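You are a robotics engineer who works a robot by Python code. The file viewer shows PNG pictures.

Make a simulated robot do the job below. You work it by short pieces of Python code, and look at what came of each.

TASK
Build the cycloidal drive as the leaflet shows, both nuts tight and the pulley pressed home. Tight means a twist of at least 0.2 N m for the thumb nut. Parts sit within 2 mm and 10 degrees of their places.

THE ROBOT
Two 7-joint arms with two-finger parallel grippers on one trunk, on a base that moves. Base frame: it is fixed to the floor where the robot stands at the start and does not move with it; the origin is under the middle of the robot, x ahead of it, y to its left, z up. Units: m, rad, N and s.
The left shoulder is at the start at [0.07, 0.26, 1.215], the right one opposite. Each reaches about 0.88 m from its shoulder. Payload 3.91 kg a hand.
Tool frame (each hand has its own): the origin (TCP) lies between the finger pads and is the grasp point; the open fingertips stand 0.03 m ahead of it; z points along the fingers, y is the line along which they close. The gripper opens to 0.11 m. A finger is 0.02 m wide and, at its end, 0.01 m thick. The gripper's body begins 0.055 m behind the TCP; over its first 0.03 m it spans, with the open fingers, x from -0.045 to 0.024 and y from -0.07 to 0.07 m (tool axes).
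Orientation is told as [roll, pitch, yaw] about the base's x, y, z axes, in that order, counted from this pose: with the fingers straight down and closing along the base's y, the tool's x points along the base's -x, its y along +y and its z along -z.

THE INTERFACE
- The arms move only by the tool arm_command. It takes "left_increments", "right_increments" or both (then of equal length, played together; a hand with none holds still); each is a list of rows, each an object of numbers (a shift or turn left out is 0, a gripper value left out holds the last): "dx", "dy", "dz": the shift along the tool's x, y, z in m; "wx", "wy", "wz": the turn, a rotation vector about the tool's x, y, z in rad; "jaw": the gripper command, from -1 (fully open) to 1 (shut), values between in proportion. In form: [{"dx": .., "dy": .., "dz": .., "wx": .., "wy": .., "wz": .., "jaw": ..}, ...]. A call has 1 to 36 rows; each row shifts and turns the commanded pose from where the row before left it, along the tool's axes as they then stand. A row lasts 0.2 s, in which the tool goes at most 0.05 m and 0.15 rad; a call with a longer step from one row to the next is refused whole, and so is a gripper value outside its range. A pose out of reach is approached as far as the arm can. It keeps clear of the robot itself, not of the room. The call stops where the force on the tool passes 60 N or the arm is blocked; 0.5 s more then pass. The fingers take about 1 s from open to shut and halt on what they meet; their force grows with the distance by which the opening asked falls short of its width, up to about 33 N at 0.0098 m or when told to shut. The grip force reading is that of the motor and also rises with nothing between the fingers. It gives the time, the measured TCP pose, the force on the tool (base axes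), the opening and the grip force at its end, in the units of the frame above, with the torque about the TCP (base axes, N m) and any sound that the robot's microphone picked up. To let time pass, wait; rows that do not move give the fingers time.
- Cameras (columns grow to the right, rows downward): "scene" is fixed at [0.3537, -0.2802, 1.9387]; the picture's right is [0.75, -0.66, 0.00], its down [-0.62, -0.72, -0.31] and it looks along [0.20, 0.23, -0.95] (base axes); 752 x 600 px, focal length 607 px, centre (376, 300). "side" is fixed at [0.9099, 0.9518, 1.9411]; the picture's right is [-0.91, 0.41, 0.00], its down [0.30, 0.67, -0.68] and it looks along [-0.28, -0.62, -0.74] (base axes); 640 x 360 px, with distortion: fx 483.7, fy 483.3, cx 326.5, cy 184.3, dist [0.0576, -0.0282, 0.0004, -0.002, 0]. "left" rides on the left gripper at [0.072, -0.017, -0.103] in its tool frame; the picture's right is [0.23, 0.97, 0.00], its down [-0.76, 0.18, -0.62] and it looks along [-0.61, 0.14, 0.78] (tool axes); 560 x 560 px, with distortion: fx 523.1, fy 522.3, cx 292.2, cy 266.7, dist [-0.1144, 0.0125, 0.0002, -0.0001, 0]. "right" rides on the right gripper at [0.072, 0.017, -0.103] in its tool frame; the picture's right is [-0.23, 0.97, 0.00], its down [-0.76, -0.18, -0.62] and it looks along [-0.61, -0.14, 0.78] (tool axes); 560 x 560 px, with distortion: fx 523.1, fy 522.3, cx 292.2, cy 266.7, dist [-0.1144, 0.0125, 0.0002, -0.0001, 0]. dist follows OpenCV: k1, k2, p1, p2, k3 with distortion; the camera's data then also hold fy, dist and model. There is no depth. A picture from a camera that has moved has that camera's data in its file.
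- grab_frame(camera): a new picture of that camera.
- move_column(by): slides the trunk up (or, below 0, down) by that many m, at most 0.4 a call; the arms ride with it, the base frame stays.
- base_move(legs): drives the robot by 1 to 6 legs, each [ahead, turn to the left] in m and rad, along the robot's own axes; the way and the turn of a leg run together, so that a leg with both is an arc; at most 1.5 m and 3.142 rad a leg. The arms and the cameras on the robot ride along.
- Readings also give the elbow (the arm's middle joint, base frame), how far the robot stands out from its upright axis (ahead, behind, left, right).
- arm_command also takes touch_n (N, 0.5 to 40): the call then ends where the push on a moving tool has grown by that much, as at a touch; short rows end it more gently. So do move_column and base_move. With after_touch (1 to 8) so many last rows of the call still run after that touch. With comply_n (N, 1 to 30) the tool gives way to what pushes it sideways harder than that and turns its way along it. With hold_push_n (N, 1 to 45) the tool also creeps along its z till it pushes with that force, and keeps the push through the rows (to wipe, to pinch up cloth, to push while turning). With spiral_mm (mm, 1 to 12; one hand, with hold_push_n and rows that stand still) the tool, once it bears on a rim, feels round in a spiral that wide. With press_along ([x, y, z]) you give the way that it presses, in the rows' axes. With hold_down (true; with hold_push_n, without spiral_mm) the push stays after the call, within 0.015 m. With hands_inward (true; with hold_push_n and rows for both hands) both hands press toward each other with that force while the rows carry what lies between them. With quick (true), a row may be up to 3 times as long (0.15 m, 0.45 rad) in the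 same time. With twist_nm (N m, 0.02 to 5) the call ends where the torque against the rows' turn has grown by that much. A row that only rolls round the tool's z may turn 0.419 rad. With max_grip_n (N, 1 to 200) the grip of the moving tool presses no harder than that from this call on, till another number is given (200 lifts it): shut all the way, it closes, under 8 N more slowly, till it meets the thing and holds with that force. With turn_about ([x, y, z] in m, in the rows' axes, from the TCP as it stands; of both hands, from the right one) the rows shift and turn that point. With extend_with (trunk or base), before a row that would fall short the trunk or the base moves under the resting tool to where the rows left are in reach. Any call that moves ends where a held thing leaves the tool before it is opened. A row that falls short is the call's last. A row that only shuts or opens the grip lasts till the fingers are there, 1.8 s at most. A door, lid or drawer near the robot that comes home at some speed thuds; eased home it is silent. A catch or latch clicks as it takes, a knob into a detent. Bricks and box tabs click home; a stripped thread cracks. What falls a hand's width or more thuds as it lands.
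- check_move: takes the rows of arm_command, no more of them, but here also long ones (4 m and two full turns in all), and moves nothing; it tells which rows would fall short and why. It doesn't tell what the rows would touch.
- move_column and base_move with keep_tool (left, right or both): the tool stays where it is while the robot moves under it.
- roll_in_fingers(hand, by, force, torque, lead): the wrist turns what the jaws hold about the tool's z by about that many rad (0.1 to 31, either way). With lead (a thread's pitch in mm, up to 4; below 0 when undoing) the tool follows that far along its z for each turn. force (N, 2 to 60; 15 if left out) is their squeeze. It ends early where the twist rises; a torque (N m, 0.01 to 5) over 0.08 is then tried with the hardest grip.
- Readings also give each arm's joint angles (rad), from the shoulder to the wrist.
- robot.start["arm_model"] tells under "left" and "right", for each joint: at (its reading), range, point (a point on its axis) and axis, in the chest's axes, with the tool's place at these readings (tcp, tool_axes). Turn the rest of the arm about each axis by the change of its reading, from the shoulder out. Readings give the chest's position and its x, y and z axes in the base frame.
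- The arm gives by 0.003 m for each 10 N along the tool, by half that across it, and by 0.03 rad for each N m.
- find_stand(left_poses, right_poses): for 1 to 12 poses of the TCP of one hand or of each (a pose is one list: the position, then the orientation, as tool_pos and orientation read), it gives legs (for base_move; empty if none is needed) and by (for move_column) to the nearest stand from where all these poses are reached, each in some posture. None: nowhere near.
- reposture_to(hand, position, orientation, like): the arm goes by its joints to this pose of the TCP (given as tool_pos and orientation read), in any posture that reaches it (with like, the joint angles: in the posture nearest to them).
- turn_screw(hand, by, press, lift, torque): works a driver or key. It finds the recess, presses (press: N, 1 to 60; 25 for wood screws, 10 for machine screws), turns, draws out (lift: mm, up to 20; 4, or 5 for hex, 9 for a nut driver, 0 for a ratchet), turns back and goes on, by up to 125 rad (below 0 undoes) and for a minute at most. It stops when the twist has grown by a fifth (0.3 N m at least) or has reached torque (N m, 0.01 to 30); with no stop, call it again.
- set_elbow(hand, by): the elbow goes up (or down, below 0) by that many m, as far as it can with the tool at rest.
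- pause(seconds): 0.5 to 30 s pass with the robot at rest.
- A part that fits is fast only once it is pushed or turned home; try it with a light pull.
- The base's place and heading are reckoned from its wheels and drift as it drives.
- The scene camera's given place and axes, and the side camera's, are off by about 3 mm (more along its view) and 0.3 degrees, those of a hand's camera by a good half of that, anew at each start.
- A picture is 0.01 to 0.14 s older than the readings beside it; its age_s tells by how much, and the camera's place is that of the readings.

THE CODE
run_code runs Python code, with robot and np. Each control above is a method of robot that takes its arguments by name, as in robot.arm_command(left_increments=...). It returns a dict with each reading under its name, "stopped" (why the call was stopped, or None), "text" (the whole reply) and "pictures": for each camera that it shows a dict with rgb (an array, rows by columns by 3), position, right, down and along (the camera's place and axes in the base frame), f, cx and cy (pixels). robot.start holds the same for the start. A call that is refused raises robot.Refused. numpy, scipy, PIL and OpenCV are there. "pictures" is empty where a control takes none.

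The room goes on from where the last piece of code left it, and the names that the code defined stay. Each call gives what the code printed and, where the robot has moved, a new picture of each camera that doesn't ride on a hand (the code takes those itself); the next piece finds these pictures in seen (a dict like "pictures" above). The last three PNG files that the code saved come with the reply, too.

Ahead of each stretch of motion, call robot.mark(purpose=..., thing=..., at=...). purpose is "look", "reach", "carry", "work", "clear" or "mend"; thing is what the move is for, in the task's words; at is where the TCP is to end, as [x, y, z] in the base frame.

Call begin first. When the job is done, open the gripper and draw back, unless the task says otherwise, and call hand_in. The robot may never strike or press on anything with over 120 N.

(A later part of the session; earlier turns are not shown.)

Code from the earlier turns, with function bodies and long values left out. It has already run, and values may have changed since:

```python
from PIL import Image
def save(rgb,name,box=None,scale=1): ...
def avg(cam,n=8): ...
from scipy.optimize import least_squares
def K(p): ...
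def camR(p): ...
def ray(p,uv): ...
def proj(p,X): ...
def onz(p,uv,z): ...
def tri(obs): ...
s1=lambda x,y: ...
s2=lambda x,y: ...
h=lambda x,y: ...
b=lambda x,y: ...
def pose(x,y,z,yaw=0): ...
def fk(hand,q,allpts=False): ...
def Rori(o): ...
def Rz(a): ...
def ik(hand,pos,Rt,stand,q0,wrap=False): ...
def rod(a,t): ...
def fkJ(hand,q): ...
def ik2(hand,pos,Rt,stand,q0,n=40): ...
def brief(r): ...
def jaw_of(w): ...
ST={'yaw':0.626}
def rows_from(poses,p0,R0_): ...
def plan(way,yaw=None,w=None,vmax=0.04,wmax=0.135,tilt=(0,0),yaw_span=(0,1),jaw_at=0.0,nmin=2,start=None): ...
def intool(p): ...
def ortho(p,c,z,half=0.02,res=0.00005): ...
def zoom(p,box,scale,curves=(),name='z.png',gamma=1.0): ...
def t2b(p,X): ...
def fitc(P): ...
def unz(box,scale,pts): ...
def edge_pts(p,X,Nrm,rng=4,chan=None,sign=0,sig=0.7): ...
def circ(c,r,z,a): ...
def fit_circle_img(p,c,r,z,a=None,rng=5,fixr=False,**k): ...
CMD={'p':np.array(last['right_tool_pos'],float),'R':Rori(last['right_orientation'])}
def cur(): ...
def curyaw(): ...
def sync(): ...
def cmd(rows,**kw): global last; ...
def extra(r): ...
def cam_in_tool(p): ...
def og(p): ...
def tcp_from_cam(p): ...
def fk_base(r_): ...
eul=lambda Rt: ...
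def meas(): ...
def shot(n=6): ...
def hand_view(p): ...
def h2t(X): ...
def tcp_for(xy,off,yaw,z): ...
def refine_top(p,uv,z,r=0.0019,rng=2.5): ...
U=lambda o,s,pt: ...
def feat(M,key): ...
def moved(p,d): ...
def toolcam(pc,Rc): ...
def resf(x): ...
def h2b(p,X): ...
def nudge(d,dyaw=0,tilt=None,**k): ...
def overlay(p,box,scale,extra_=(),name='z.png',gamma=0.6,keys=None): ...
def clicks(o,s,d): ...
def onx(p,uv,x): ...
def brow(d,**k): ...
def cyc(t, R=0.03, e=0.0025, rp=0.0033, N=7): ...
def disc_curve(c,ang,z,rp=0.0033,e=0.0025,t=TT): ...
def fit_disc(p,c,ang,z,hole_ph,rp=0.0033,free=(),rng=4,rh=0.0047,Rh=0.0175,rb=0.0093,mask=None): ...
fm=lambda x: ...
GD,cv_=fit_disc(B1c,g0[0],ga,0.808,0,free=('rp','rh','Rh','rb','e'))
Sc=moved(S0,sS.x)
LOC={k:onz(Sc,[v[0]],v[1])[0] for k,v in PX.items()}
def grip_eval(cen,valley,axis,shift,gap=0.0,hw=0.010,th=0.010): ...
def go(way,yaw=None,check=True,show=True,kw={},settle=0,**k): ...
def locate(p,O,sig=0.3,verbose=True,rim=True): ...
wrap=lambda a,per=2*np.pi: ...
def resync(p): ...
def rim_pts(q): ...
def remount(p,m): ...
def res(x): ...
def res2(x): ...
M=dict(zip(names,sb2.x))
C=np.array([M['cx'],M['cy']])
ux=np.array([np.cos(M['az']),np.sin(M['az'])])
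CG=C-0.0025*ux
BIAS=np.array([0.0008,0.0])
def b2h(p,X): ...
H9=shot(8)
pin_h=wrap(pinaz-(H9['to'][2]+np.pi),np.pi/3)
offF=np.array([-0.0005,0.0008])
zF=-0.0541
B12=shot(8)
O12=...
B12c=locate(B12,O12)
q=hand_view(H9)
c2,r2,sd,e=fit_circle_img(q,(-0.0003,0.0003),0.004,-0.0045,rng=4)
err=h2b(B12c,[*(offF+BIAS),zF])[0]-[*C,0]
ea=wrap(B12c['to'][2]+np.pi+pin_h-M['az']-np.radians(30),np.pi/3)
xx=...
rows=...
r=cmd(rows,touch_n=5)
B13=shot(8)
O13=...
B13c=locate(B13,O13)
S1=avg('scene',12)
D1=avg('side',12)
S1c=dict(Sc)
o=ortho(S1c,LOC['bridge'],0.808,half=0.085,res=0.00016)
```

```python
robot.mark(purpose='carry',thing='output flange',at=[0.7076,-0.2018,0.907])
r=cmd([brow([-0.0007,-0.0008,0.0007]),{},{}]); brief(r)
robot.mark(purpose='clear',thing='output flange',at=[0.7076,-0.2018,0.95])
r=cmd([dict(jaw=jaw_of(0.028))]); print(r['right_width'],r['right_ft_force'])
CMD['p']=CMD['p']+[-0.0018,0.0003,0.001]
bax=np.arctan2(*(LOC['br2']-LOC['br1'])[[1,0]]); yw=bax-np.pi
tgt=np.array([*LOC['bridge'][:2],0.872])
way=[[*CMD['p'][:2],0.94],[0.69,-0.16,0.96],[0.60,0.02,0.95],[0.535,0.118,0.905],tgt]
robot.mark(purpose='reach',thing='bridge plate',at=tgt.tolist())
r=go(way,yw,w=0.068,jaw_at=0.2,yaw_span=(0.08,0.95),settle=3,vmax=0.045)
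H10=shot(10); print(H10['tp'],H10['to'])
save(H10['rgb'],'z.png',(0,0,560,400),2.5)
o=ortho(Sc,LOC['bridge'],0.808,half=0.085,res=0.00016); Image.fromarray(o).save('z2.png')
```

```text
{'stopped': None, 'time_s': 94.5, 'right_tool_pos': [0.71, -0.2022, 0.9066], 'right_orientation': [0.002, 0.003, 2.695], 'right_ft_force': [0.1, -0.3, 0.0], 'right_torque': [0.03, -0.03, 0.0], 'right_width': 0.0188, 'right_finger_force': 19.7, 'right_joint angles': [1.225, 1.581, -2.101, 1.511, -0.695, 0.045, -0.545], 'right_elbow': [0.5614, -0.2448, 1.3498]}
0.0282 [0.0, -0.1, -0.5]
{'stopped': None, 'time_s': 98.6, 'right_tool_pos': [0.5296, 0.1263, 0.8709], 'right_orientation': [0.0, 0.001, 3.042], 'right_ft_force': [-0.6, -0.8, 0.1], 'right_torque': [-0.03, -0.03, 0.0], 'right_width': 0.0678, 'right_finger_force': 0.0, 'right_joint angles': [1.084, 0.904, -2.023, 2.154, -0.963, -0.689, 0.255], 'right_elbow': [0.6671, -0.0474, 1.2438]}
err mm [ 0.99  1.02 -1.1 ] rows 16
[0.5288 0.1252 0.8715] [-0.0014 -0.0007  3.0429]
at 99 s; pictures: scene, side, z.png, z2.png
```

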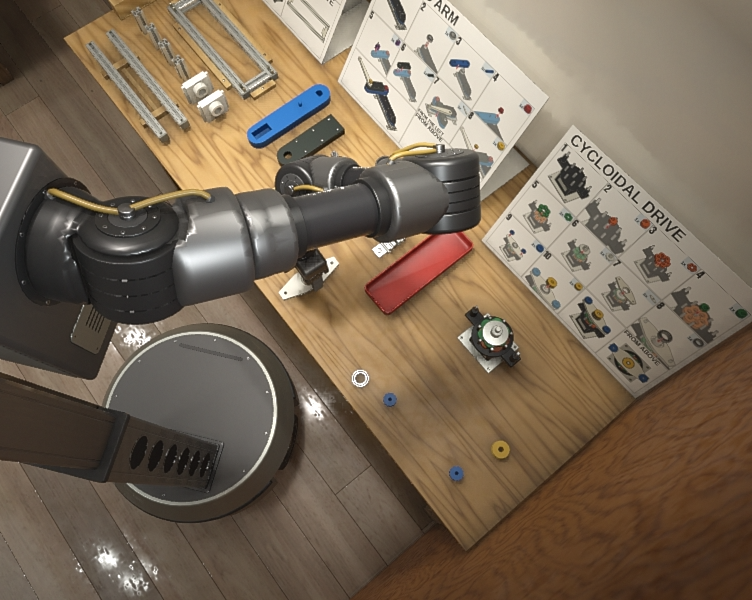

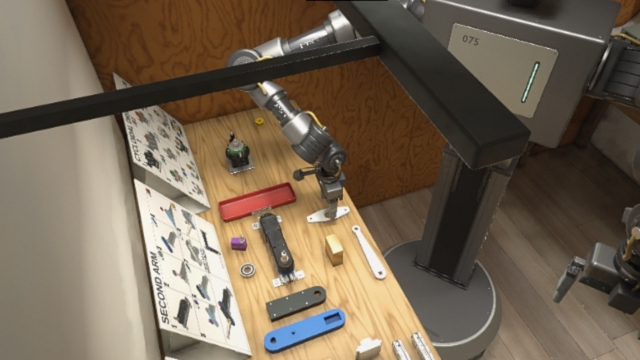

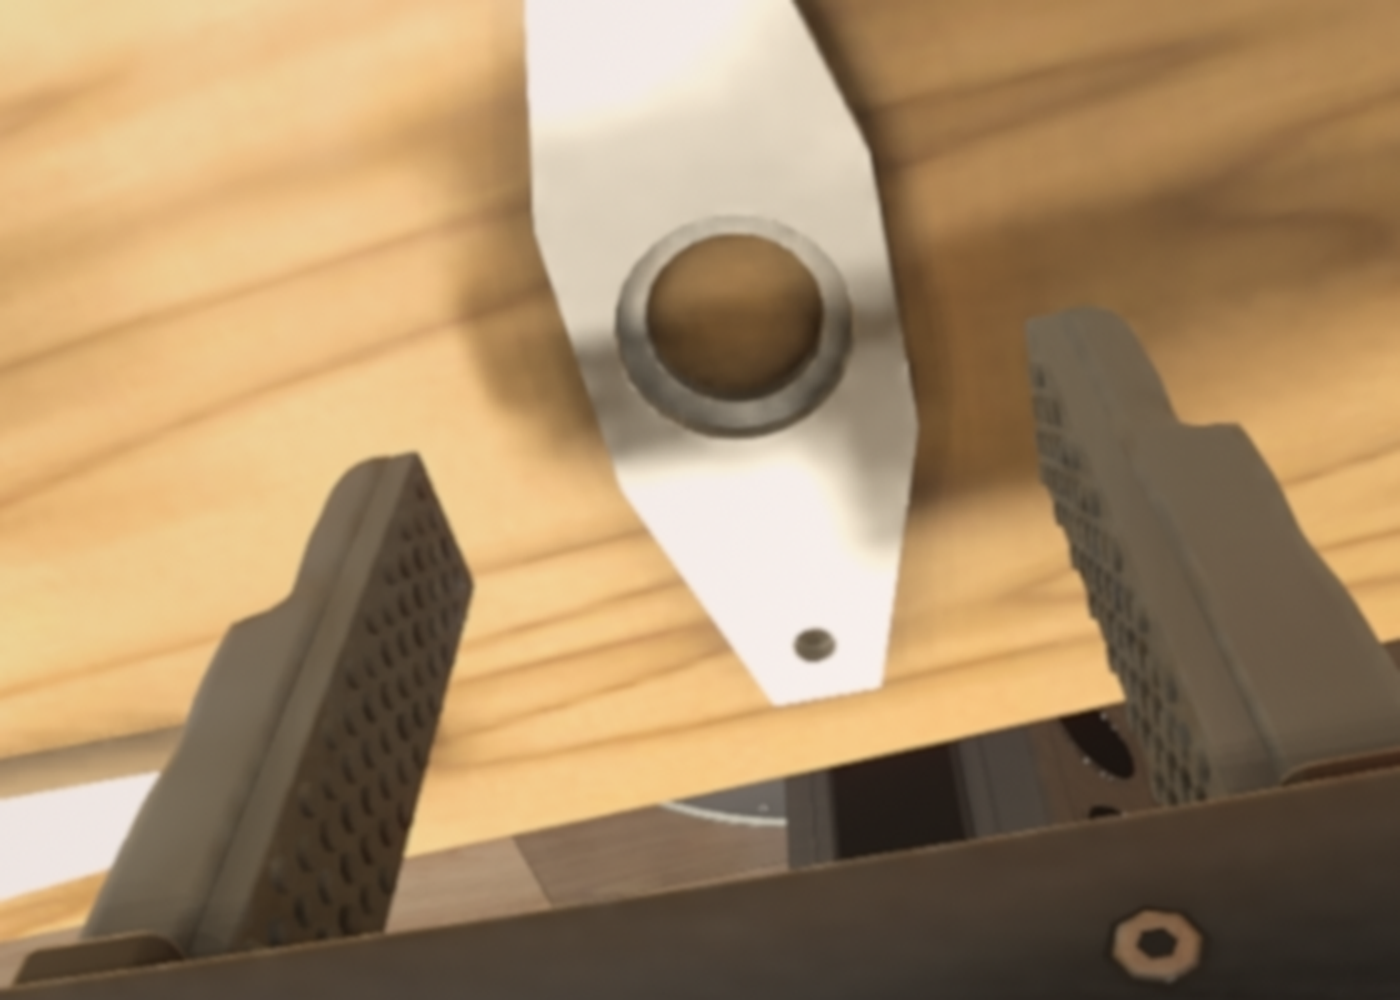

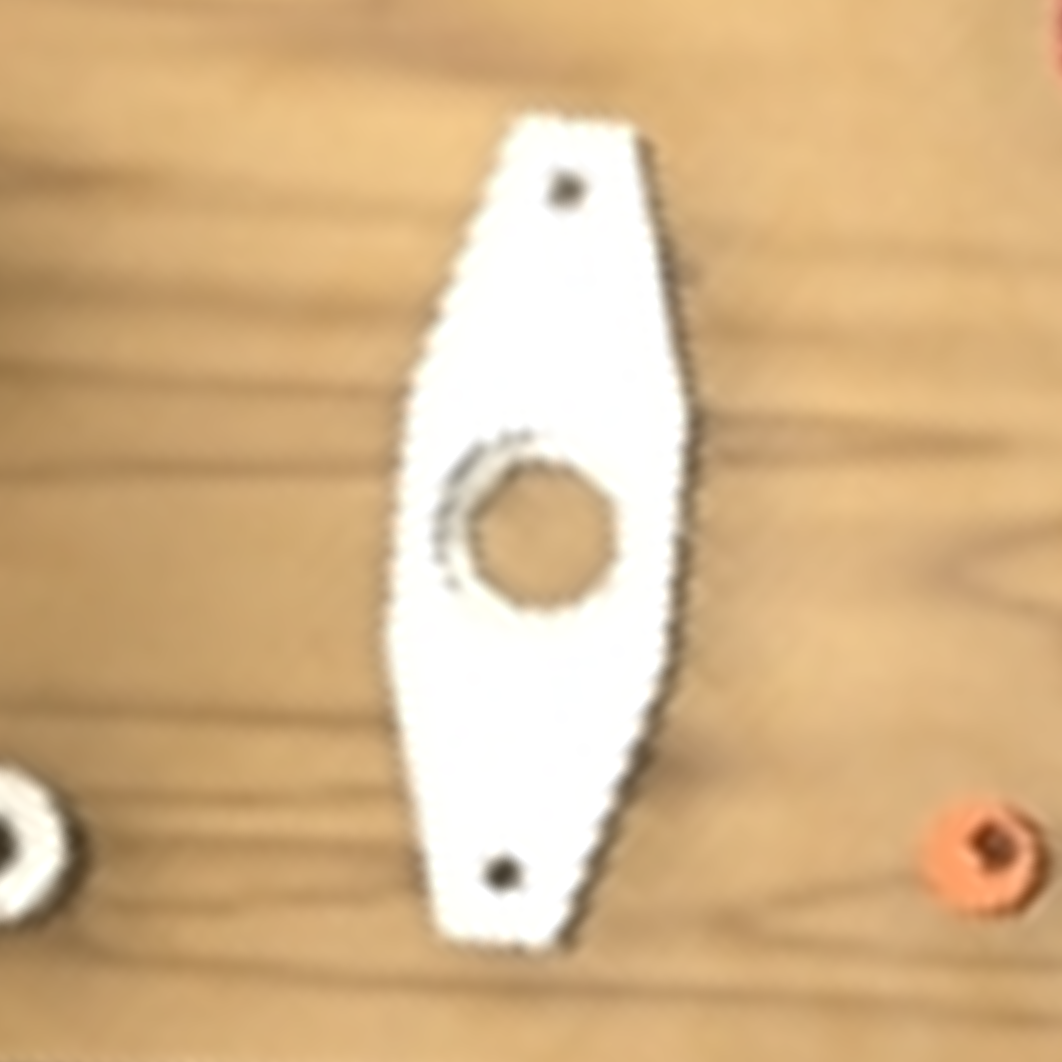

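```python
def bridge_curves(x):
    L=[];N=[]
    V=np.array([[x['a'],x['w']],[x['l'],x['we']],[x['l'],-x['we']],[x['a'],-x['w']],[-x['a'],-x['w']],[-x['l'],-x['we']],[-x['l'],x['we']],[-x['a'],x['w']]])
    for i in range(8):
        p0,p1=V[i],V[(i+1)%8]; n=14 if i not in (1,5) else 6; t=np.linspace(.12,.88,n)[:,None]
        d=(p1-p0)/np.linalg.norm(p1-p0); L.append(p0+(p1-p0)*t); N.append(np.tile([-d[1],d[0]],(n,1)))
    for cx_,r_,st in ((0,x['rp'],.15),(0.055,x['rh'],.4),(-0.055,x['rh'],.4)):
        a=np.arange(0,6.28,st); u=np.c_[np.cos(a),np.sin(a)]; L.append(u*r_+[cx_,0]); N.append(u)
    L=np.vstack(L);N=np.vstack(N); Rm=Rz(x['ang'])[:2,:2]
    return np.c_[L@Rm.T+[x['cx'],x['cy']],np.full(len(L),x['z'])],np.c_[N@Rm.T,np.zeros(len(L))]
def fit_gen(p,curves,x,keys,rng=5,mask=None,gmin=4):
    x=dict(x)
    for it in range(4):
        X,N=curves(x); e,nn,g=edge_pts(p,X,N,rng if it<2 else 1.5)
        ok=(g>gmin)&(e>2).all(1)&(e<557).all(1)&(e[:,1]<398-0.164*e[:,0]-3)
        if mask is not None: ok&=mask(e)
        def f(v):
            y=dict(x); y.update(zip(keys,v)); return ((proj(p,curves(y)[0])-e)*nn).sum(1)[ok]
        s=least_squares(f,[x[k] for k in keys],x_scale=[0.03 if k=='ang' else 1e-3 for k in keys],loss='cauchy',f_scale=0.4); x.update(zip(keys,s.x))
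    x['med']=np.median(np.abs(s.fun))*1e-3
    return x,proj(p,curves(x)[0])
xb=dict(cx=LOC['bridge'][0],cy=LOC['bridge'][1],ang=bax,z=0.808,a=0.020,w=0.022,l=0.066,we=0.009,rp=0.016,rh=0.0034)
xb,cv_=fit_gen(H10,bridge_curves,xb,['cx','cy','ang','z','a','w','l','we','rp','rh'],rng=6); print(fm(xb))
zoom(H10,(180,0,420,300),4,[cv_],'z.png')
```

```text
{'cx': 529.8, 'cy': 124.92, 'ang': -5.42, 'z': 809.41, 'a': 20.04, 'w': 21.95, 'l': 66.02, 'we': 8.99, 'rp': 16.24, 'rh': 3.23, 'med': 0.11}
at 99 s; pictures: z.png
```

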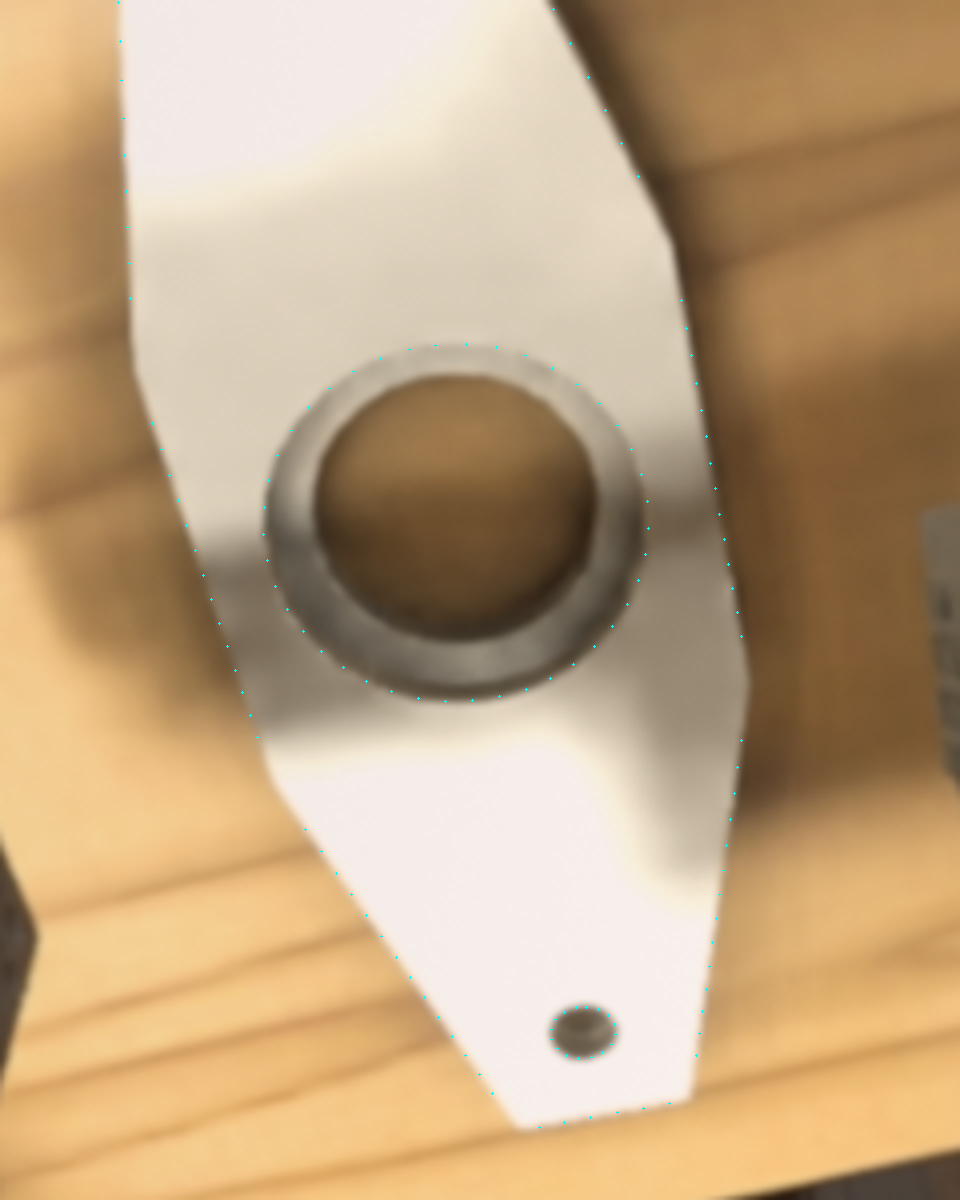

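```python
offB=np.array([-0.009,0.0006]); yw=xb['ang']-np.pi
cB=onz(H10,proj(H10,[[xb['cx'],xb['cy'],xb['z']]]),0.809)[0]
d=tcp_for(cB[:2],offB,yw,0)-H10['tp']; d[2]=0.8314-(H10['tp'][2]+H10['rd'][2])/2; print(d)
resync(H10)
robot.mark(purpose='reach',thing='bridge plate',at=(CMD['p']+d).tolist())
rows,yy=plan([CMD['p']+d*[1,1,.6],CMD['p']+d],curyaw()+wrap(yw-H10['to'][2]),vmax=0.013,w=0.055)
r=cmd(rows+[{},dict(jaw=1.0)],max_grip_n=22); ST['yaw']=yy; brief(r)
H11=shot(8); print(H11['tp'],H11['to'])
xh=dict(xb); xh.update(cx=offB[0],cy=offB[1],ang=0.,z=0.809-H11['tp'][2],a=.02,w=.022,l=.066,we=.009)
xh,cv_=fit_gen(hand_view(H11),bridge_curves,xh,['cx','cy','ang','z'],rng=7); print(fm(xh))
zoom(H11,(130,0,470,370),3.3,[cv_],'z.png')
```

```text
[ 0.0097 -0.0016 -0.0398]
{'stopped': None, 'time_s': 101.0, 'right_tool_pos': [0.5385, 0.1239, 0.832], 'right_orientation': [0.0, -0.002, 3.052], 'right_ft_force': [0.4, 0.0, -0.2], 'right_torque': [0.02, 0.02, 0.03], 'right_width': 0.0435, 'right_finger_force': 19.3, 'right_joint angles': [1.0, 0.892, -2.011, 2.005, -0.836, -0.667, 0.08], 'right_elbow': [0.6568, -0.0492, 1.2213]}
[0.5377 0.1241 0.8303] [ 0.0006 -0.0011  3.0535]
{'cx': -9.41, 'cy': 0.42, 'ang': -0.08, 'z': -21.71, 'a': 20.0, 'w': 22.0, 'l': 66.0, 'we': 9.0, 'rp': 16.24, 'rh': 3.23, 'med': 0.13}
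at 101 s; pictures: scene, side, z.png
```

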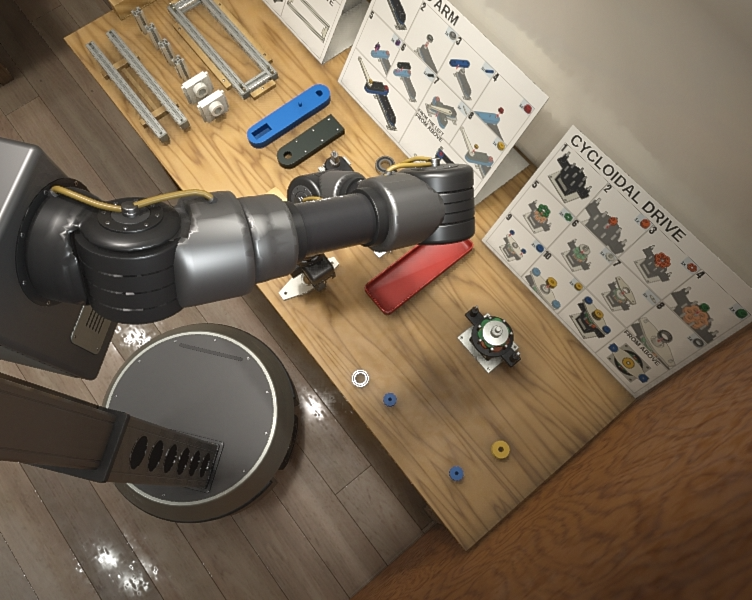

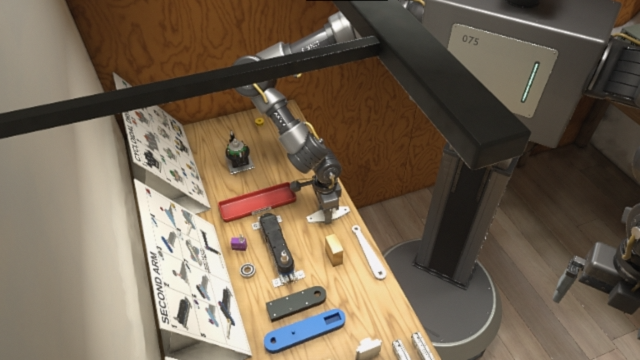

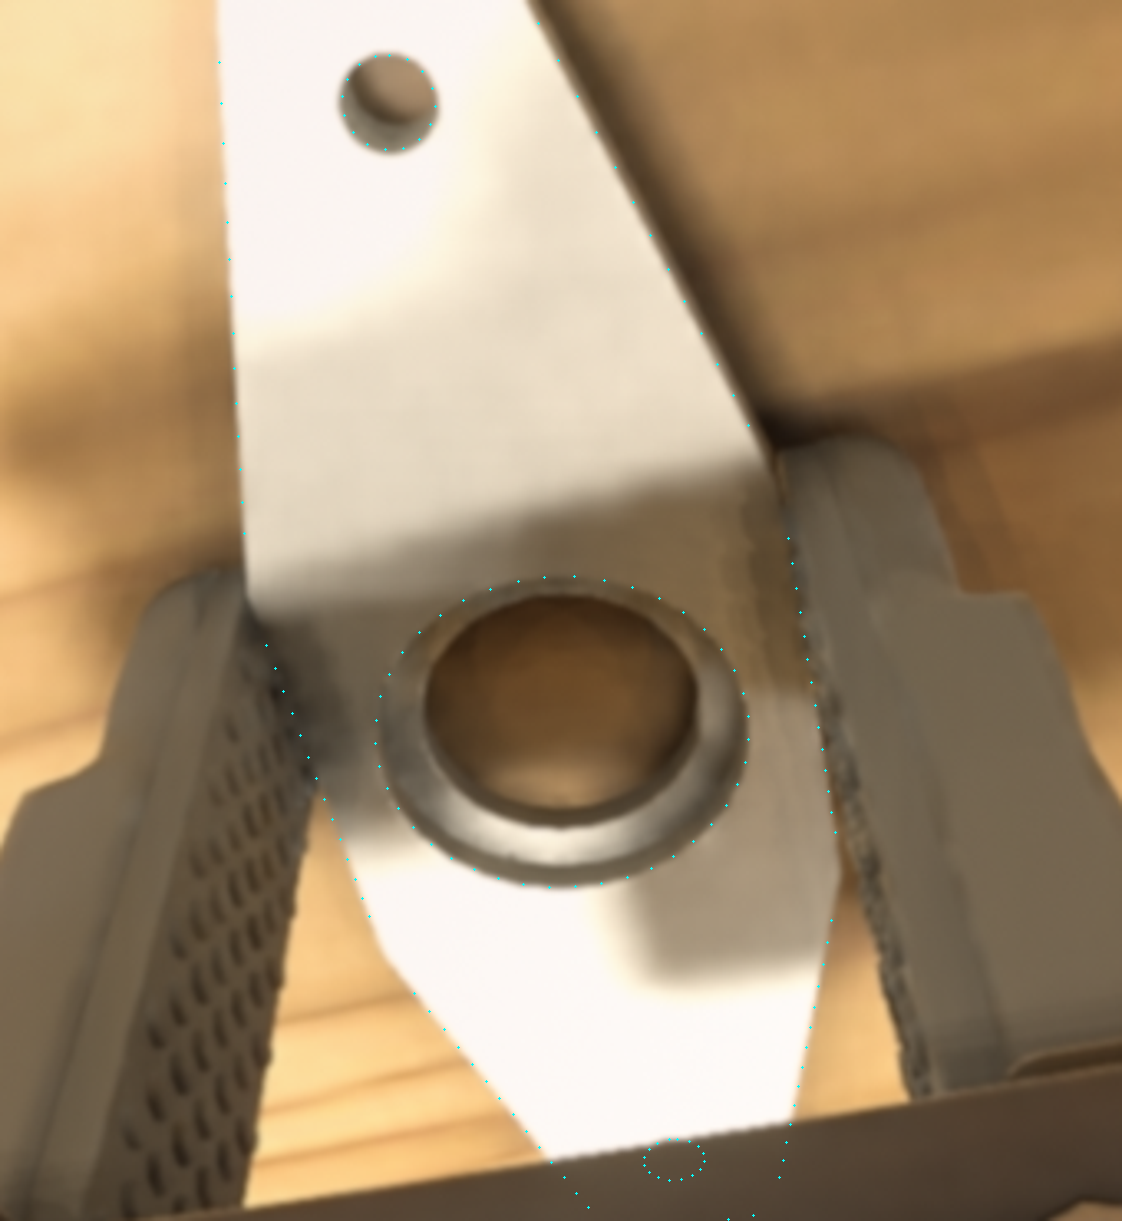

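```python
offB=np.array([xh['cx'],xh['cy']]); yw=M['az']-np.pi-xh['ang']
tgt=tcp_for(C,offB+BIAS*0.5,yw,0.939)
way=[[*CMD['p'][:2],0.875],[0.575,0.05,0.94],[0.68,-0.15,0.962],[tgt[0]-0.001,tgt[1]+0.004,0.954],tgt]
robot.mark(purpose='carry',thing='bridge plate',at=tgt.tolist())
r=go(way,yw,settle=4,vmax=0.04,yaw_span=(0.08,0.92))
B14=shot(8); print(B14['tp'],B14['to'])
xh2,cv_=fit_gen(hand_view(B14),bridge_curves,xh,['cx','cy','ang','z'],rng=3); print(fm(xh2))
overlay(B14,(110,0,490,370),3.4,[cv_],gamma=0.8)
```

```text
{'stopped': None, 'time_s': 104.9, 'right_tool_pos': [0.7074, -0.211, 0.9386], 'right_orientation': [-0.004, 0.004, 1.538], 'right_ft_force': [0.1, 0.5, -0.6], 'right_torque': [-0.02, 0.0, 0.0], 'right_width': 0.0434, 'right_finger_force': 19.0, 'right_joint angles': [1.25, 1.662, -1.997, 1.56, -0.824, 0.03, 0.565], 'right_elbow': [0.5398, -0.2609, 1.3642]}
err mm [-0.12 -0.48 -0.4 ] rows 19
[ 0.7057 -0.2111  0.9387] [-0.0036  0.0046  1.5376]
{'cx': -9.49, 'cy': 0.44, 'ang': 0.03, 'z': -21.84, 'a': 20.0, 'w': 22.0, 'l': 66.0, 'we': 9.0, 'rp': 16.24, 'rh': 3.23, 'med': 0.23}
at 105 s; pictures: scene, side, z.png
```

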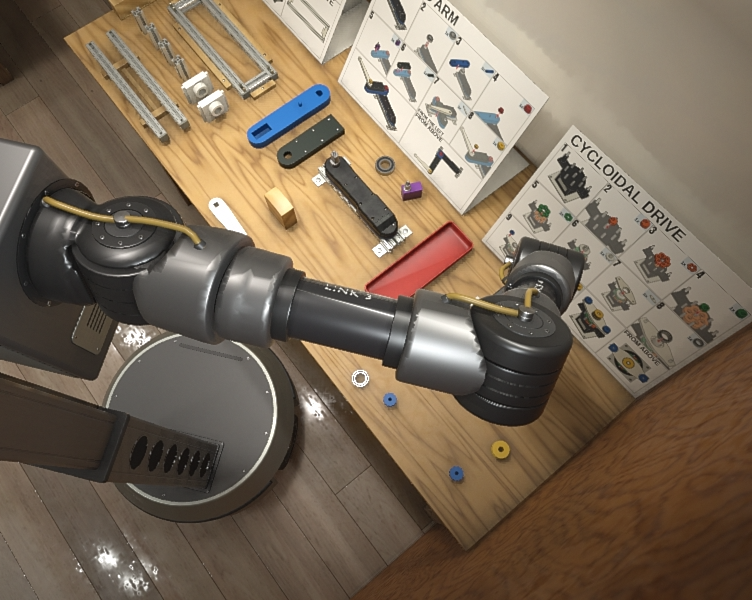

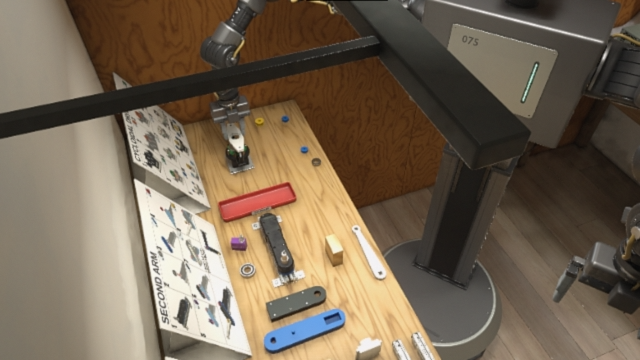

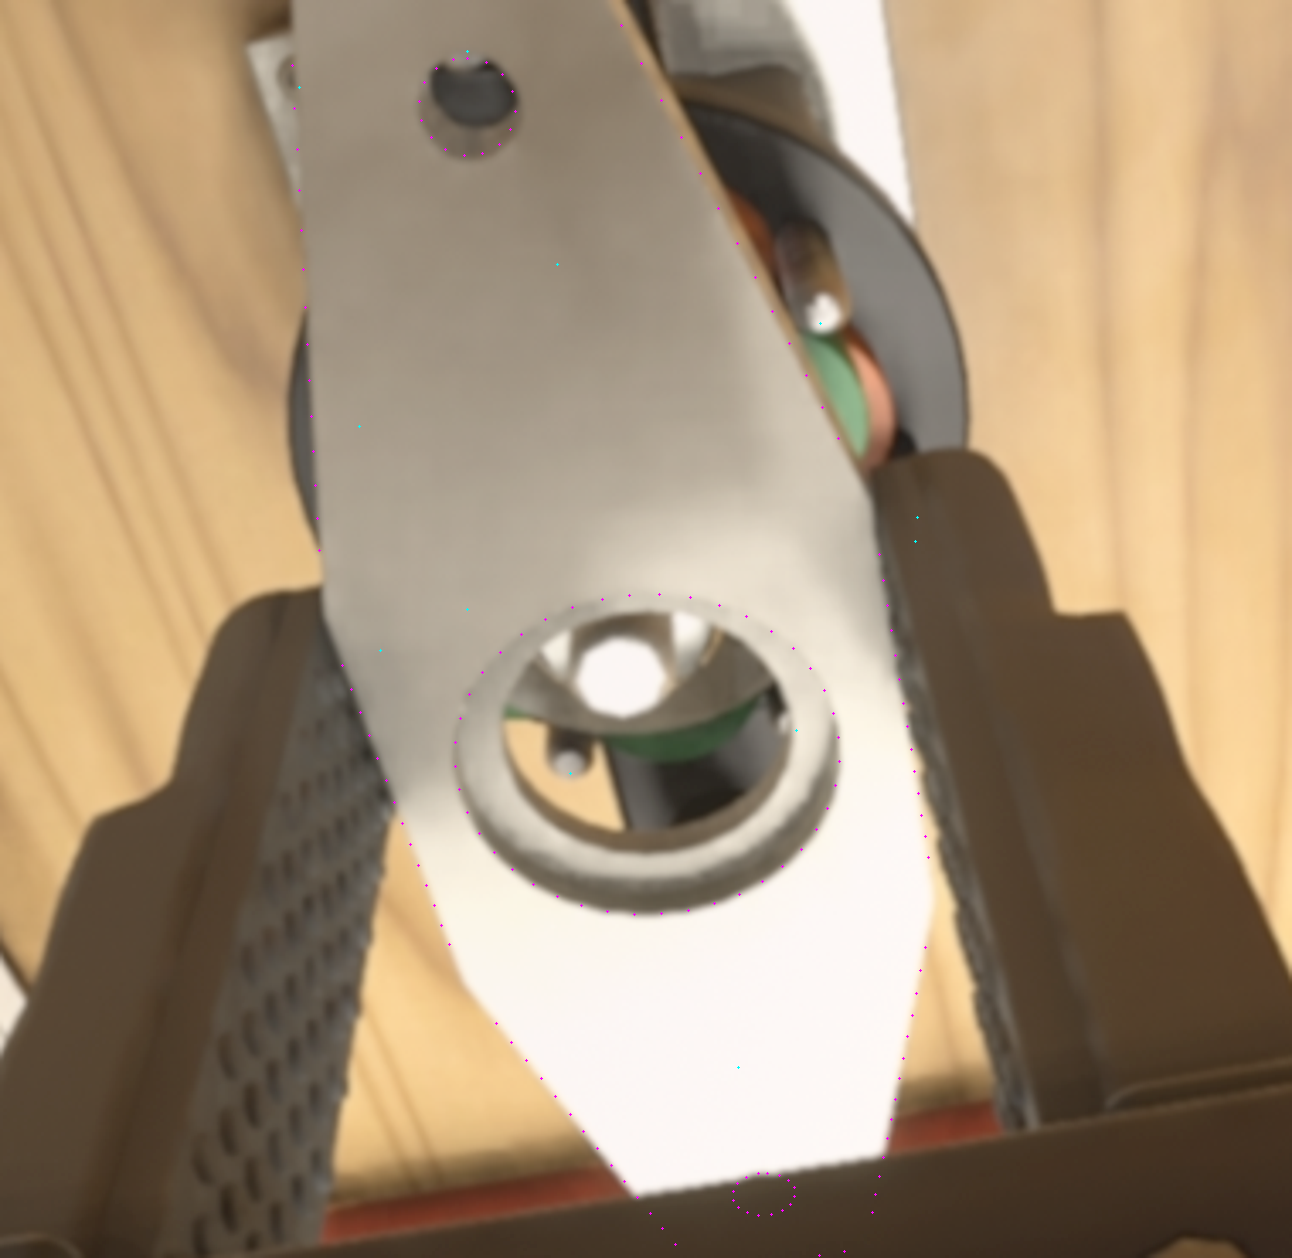

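```python
O14=clicks((110,0),3.4,{('pin',6):(821,314),('pin',3):(569,764),('stud',1):(466,44)})
B14c=locate(B14,O14); offB=np.array([xh2['cx'],xh2['cy']])
for sgn in (1,0,-1):
    print(sgn,(h2b(B14c,[offB[0]+sgn*0.055*np.cos(xh2['ang']),offB[1]+sgn*.055*np.sin(xh2['ang']),-0.0305])[0]-[*(C+sgn*0.055*ux),0])*1e3)
print('stub',(onz(B14c,[U((110,0),3.4,(622,677))],0.9023)[0]-[*C,0])*1e3)
zoom(B14,(220,0,275,55),16,[proj(B14c,circ(feat(M,('stud',1)),0.0019,M['zs'],np.arange(0,6.28,.2))[0]),proj(B14c,circ(feat(M,('stud',1)),0.003,M['zs']-0.003,np.arange(0,6.28,.2))[0])],'z.png',gamma=0.7)
```

```text
d [ 0.1722  0.8681  0.0146  0.2657 -0.4549  0.5692] res [-0.1 -0.1  0.2  0.6  0.1 -1.5] rim 39 
tcp [ 705.8438 -210.2075  938.7339] [-0.0041  0.0043  1.5381] cmd [ 707.5201 -210.518   939.    ] [0.     0.     1.5385]
1 [ -1.4325   0.6545 908.4338]
0 [ -1.52     0.6569 908.1951]
-1 [ -1.6074   0.6592 907.9564]
stub [  0.5769   0.3078 902.3   ]
at 105 s; pictures: z.png
```

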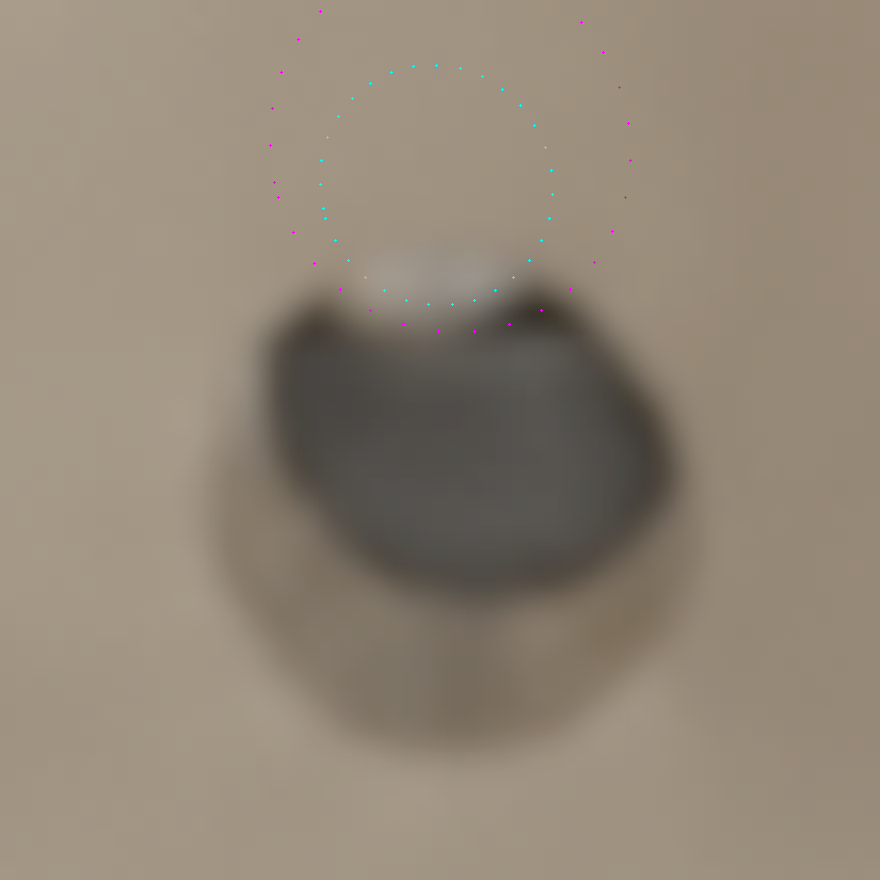

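```python
robot.mark(purpose='carry',thing='bridge plate',at=[0.7075,-0.2106,0.908])
rows=[brow([0.001,-0.0003,-0.004]),brow([0.0005,0,-0.004]),brow([0,0,-0.002])]+[brow([0,0,-0.0012])]*5+[brow([0,0,-0.0025])]*5+[brow([0,0,-0.001])]*7
r=cmd(rows,touch_n=6); brief(r)
B15=shot(8); print(B15['tp'],B15['to'])
xh3,cv_=fit_gen(hand_view(B15),bridge_curves,xh,['cx','cy','ang','z'],rng=3); print(fm(xh3))
overlay(B15,(110,0,490,370),3.4,[cv_],gamma=0.8)
```

```text
{'stopped': "stopped in row 20 (right hand): the force on the tool changed by as much as was asked; the commanded pose now lies on the row's line, as far along as the tool got", 'time_s': 109.4, 'right_tool_pos': [0.7092, -0.2123, 0.9078], 'right_orientation': [-0.004, 0.001, 1.537], 'right_ft_force': [-0.2, 0.6, -0.1], 'right_torque': [-0.04, 0.0, -0.03], 'right_width': 0.0435, 'right_finger_force': 19.0, 'right_joint angles': [1.18, 1.59, -2.065, 1.494, -0.684, 0.063, 0.593], 'right_elbow': [0.5568, -0.247, 1.3534]}
[ 0.7081 -0.2108  0.9076] [-0.0052  0.0011  1.537 ]
{'cx': -9.46, 'cy': 0.42, 'ang': -0.04, 'z': -21.72, 'a': 20.0, 'w': 22.0, 'l': 66.0, 'we': 9.0, 'rp': 16.24, 'rh': 3.23, 'med': 0.17}
at 109 s; pictures: scene, side, z.png
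```

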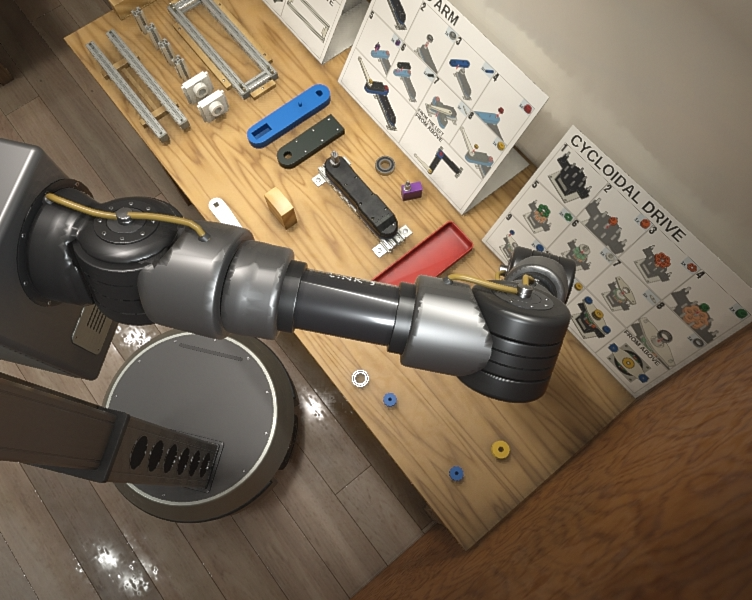

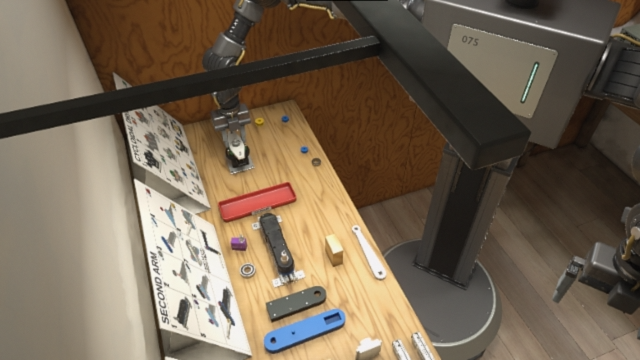

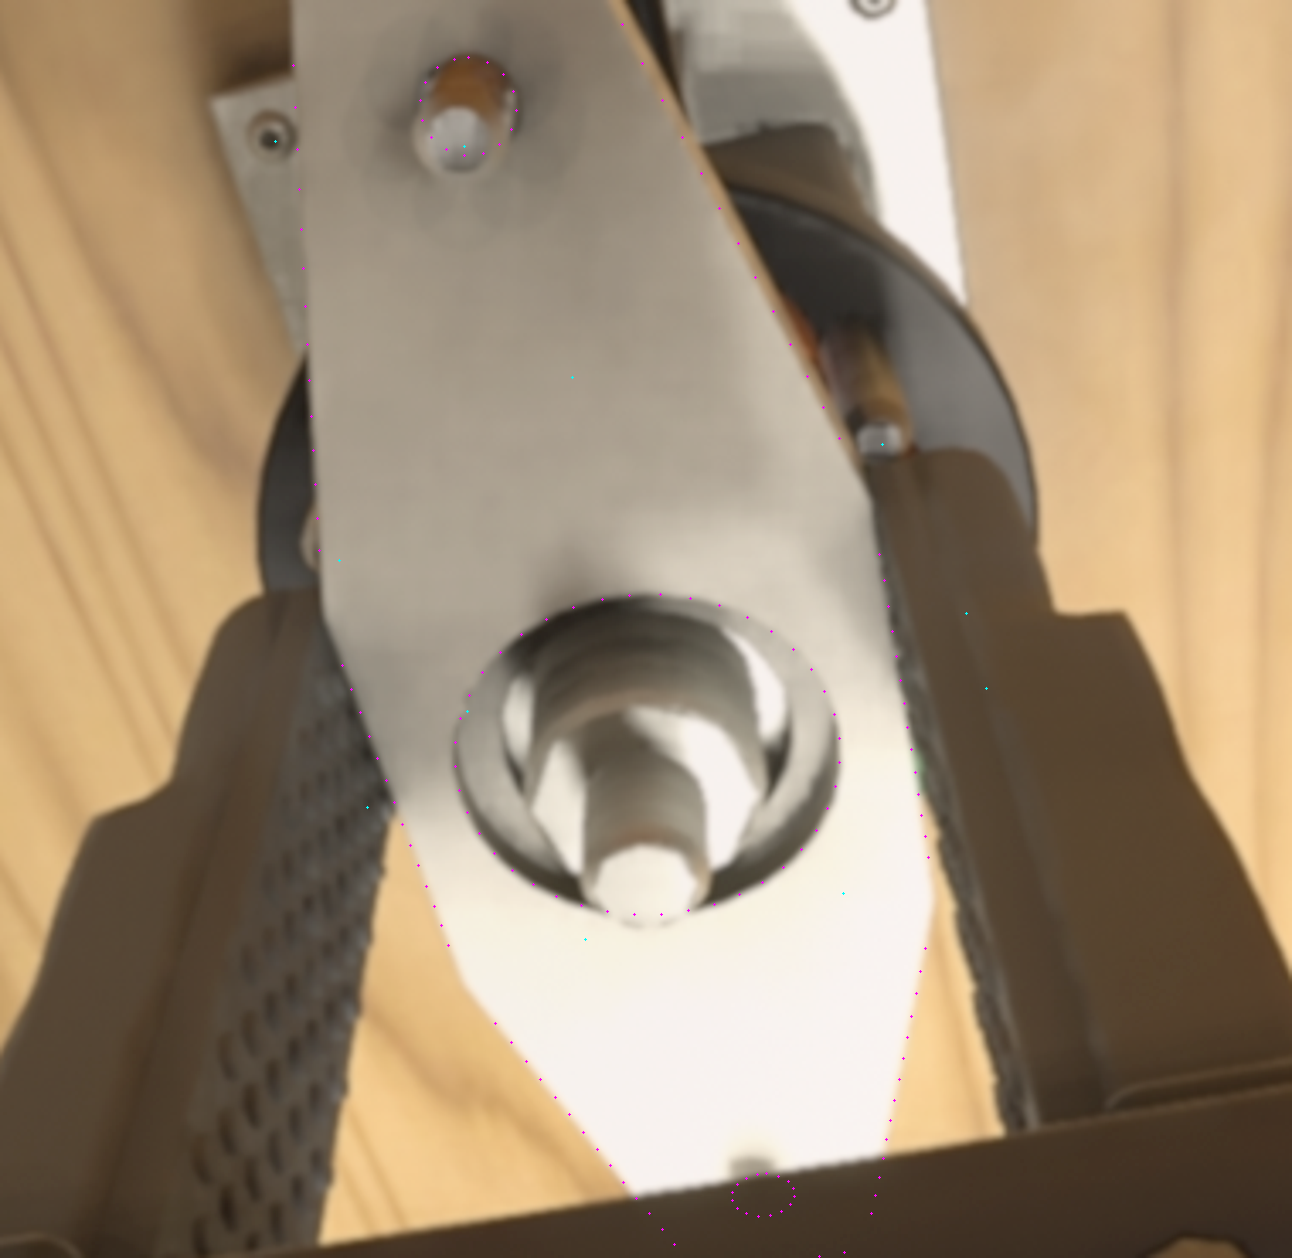

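```python
q=hand_view(B15); c2,r2,sd,e=fit_circle_img(q,onz(q,[U((110,0),3.4,(647,885))],-0.0053)[0],0.004,-0.0053,rng=3); print('stub vs pocket (hand frame)',(c2-[xh3['cx'],xh3['cy']])*1e3,r2)
robot.mark(purpose='clear',thing='bridge plate',at=[0.708,-0.211,0.945])
r=cmd([dict(jaw=jaw_of(0.054))]); print(r['right_width'],r['right_ft_force'])
yw=np.radians(-270)
tgt=np.array([*LOC['bear'][:2],0.872])
way=[[*CMD['p'][:2],0.935],[0.68,-0.20,0.953],[0.57,-0.14,0.94],[0.485,-0.099,0.897],tgt]
robot.mark(purpose='reach',thing='bearing',at=tgt.tolist())
r=go(way,yw,w=0.05,jaw_at=0.3,settle=3,vmax=0.042)
H12=shot(10); print(H12['tp'],H12['to'])
save(H12['rgb'],'z.png',(0,0,560,400),2.5)
zoom(H12,(220,60,370,200),8,[],'z2.png')
```

```text
stub vs pocket (hand frame) [-0.4324  0.4207] 0.004099798584083571
0.0542 [-0.1, -1.3, 0.3]
{'stopped': None, 'time_s': 112.7, 'right_tool_pos': [0.4766, -0.095, 0.8724], 'right_orientation': [0.0, 0.005, 1.57], 'right_ft_force': [-0.1, 0.5, 0.4], 'right_torque': [-0.03, 0.0, -0.02], 'right_width': 0.0503, 'right_finger_force': 0.1, 'right_joint angles': [0.867, 1.503, -2.3, 2.201, -0.183, -0.668, 0.787], 'right_elbow': [0.5643, -0.2378, 1.3254]}
err mm [ 0.5  -0.01  0.4 ] rows 13
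[ 0.4756 -0.0941  0.8721] [0.0028 0.0058 1.5708]
at 113 s; pictures: scene, side, z.png, z2.png
```

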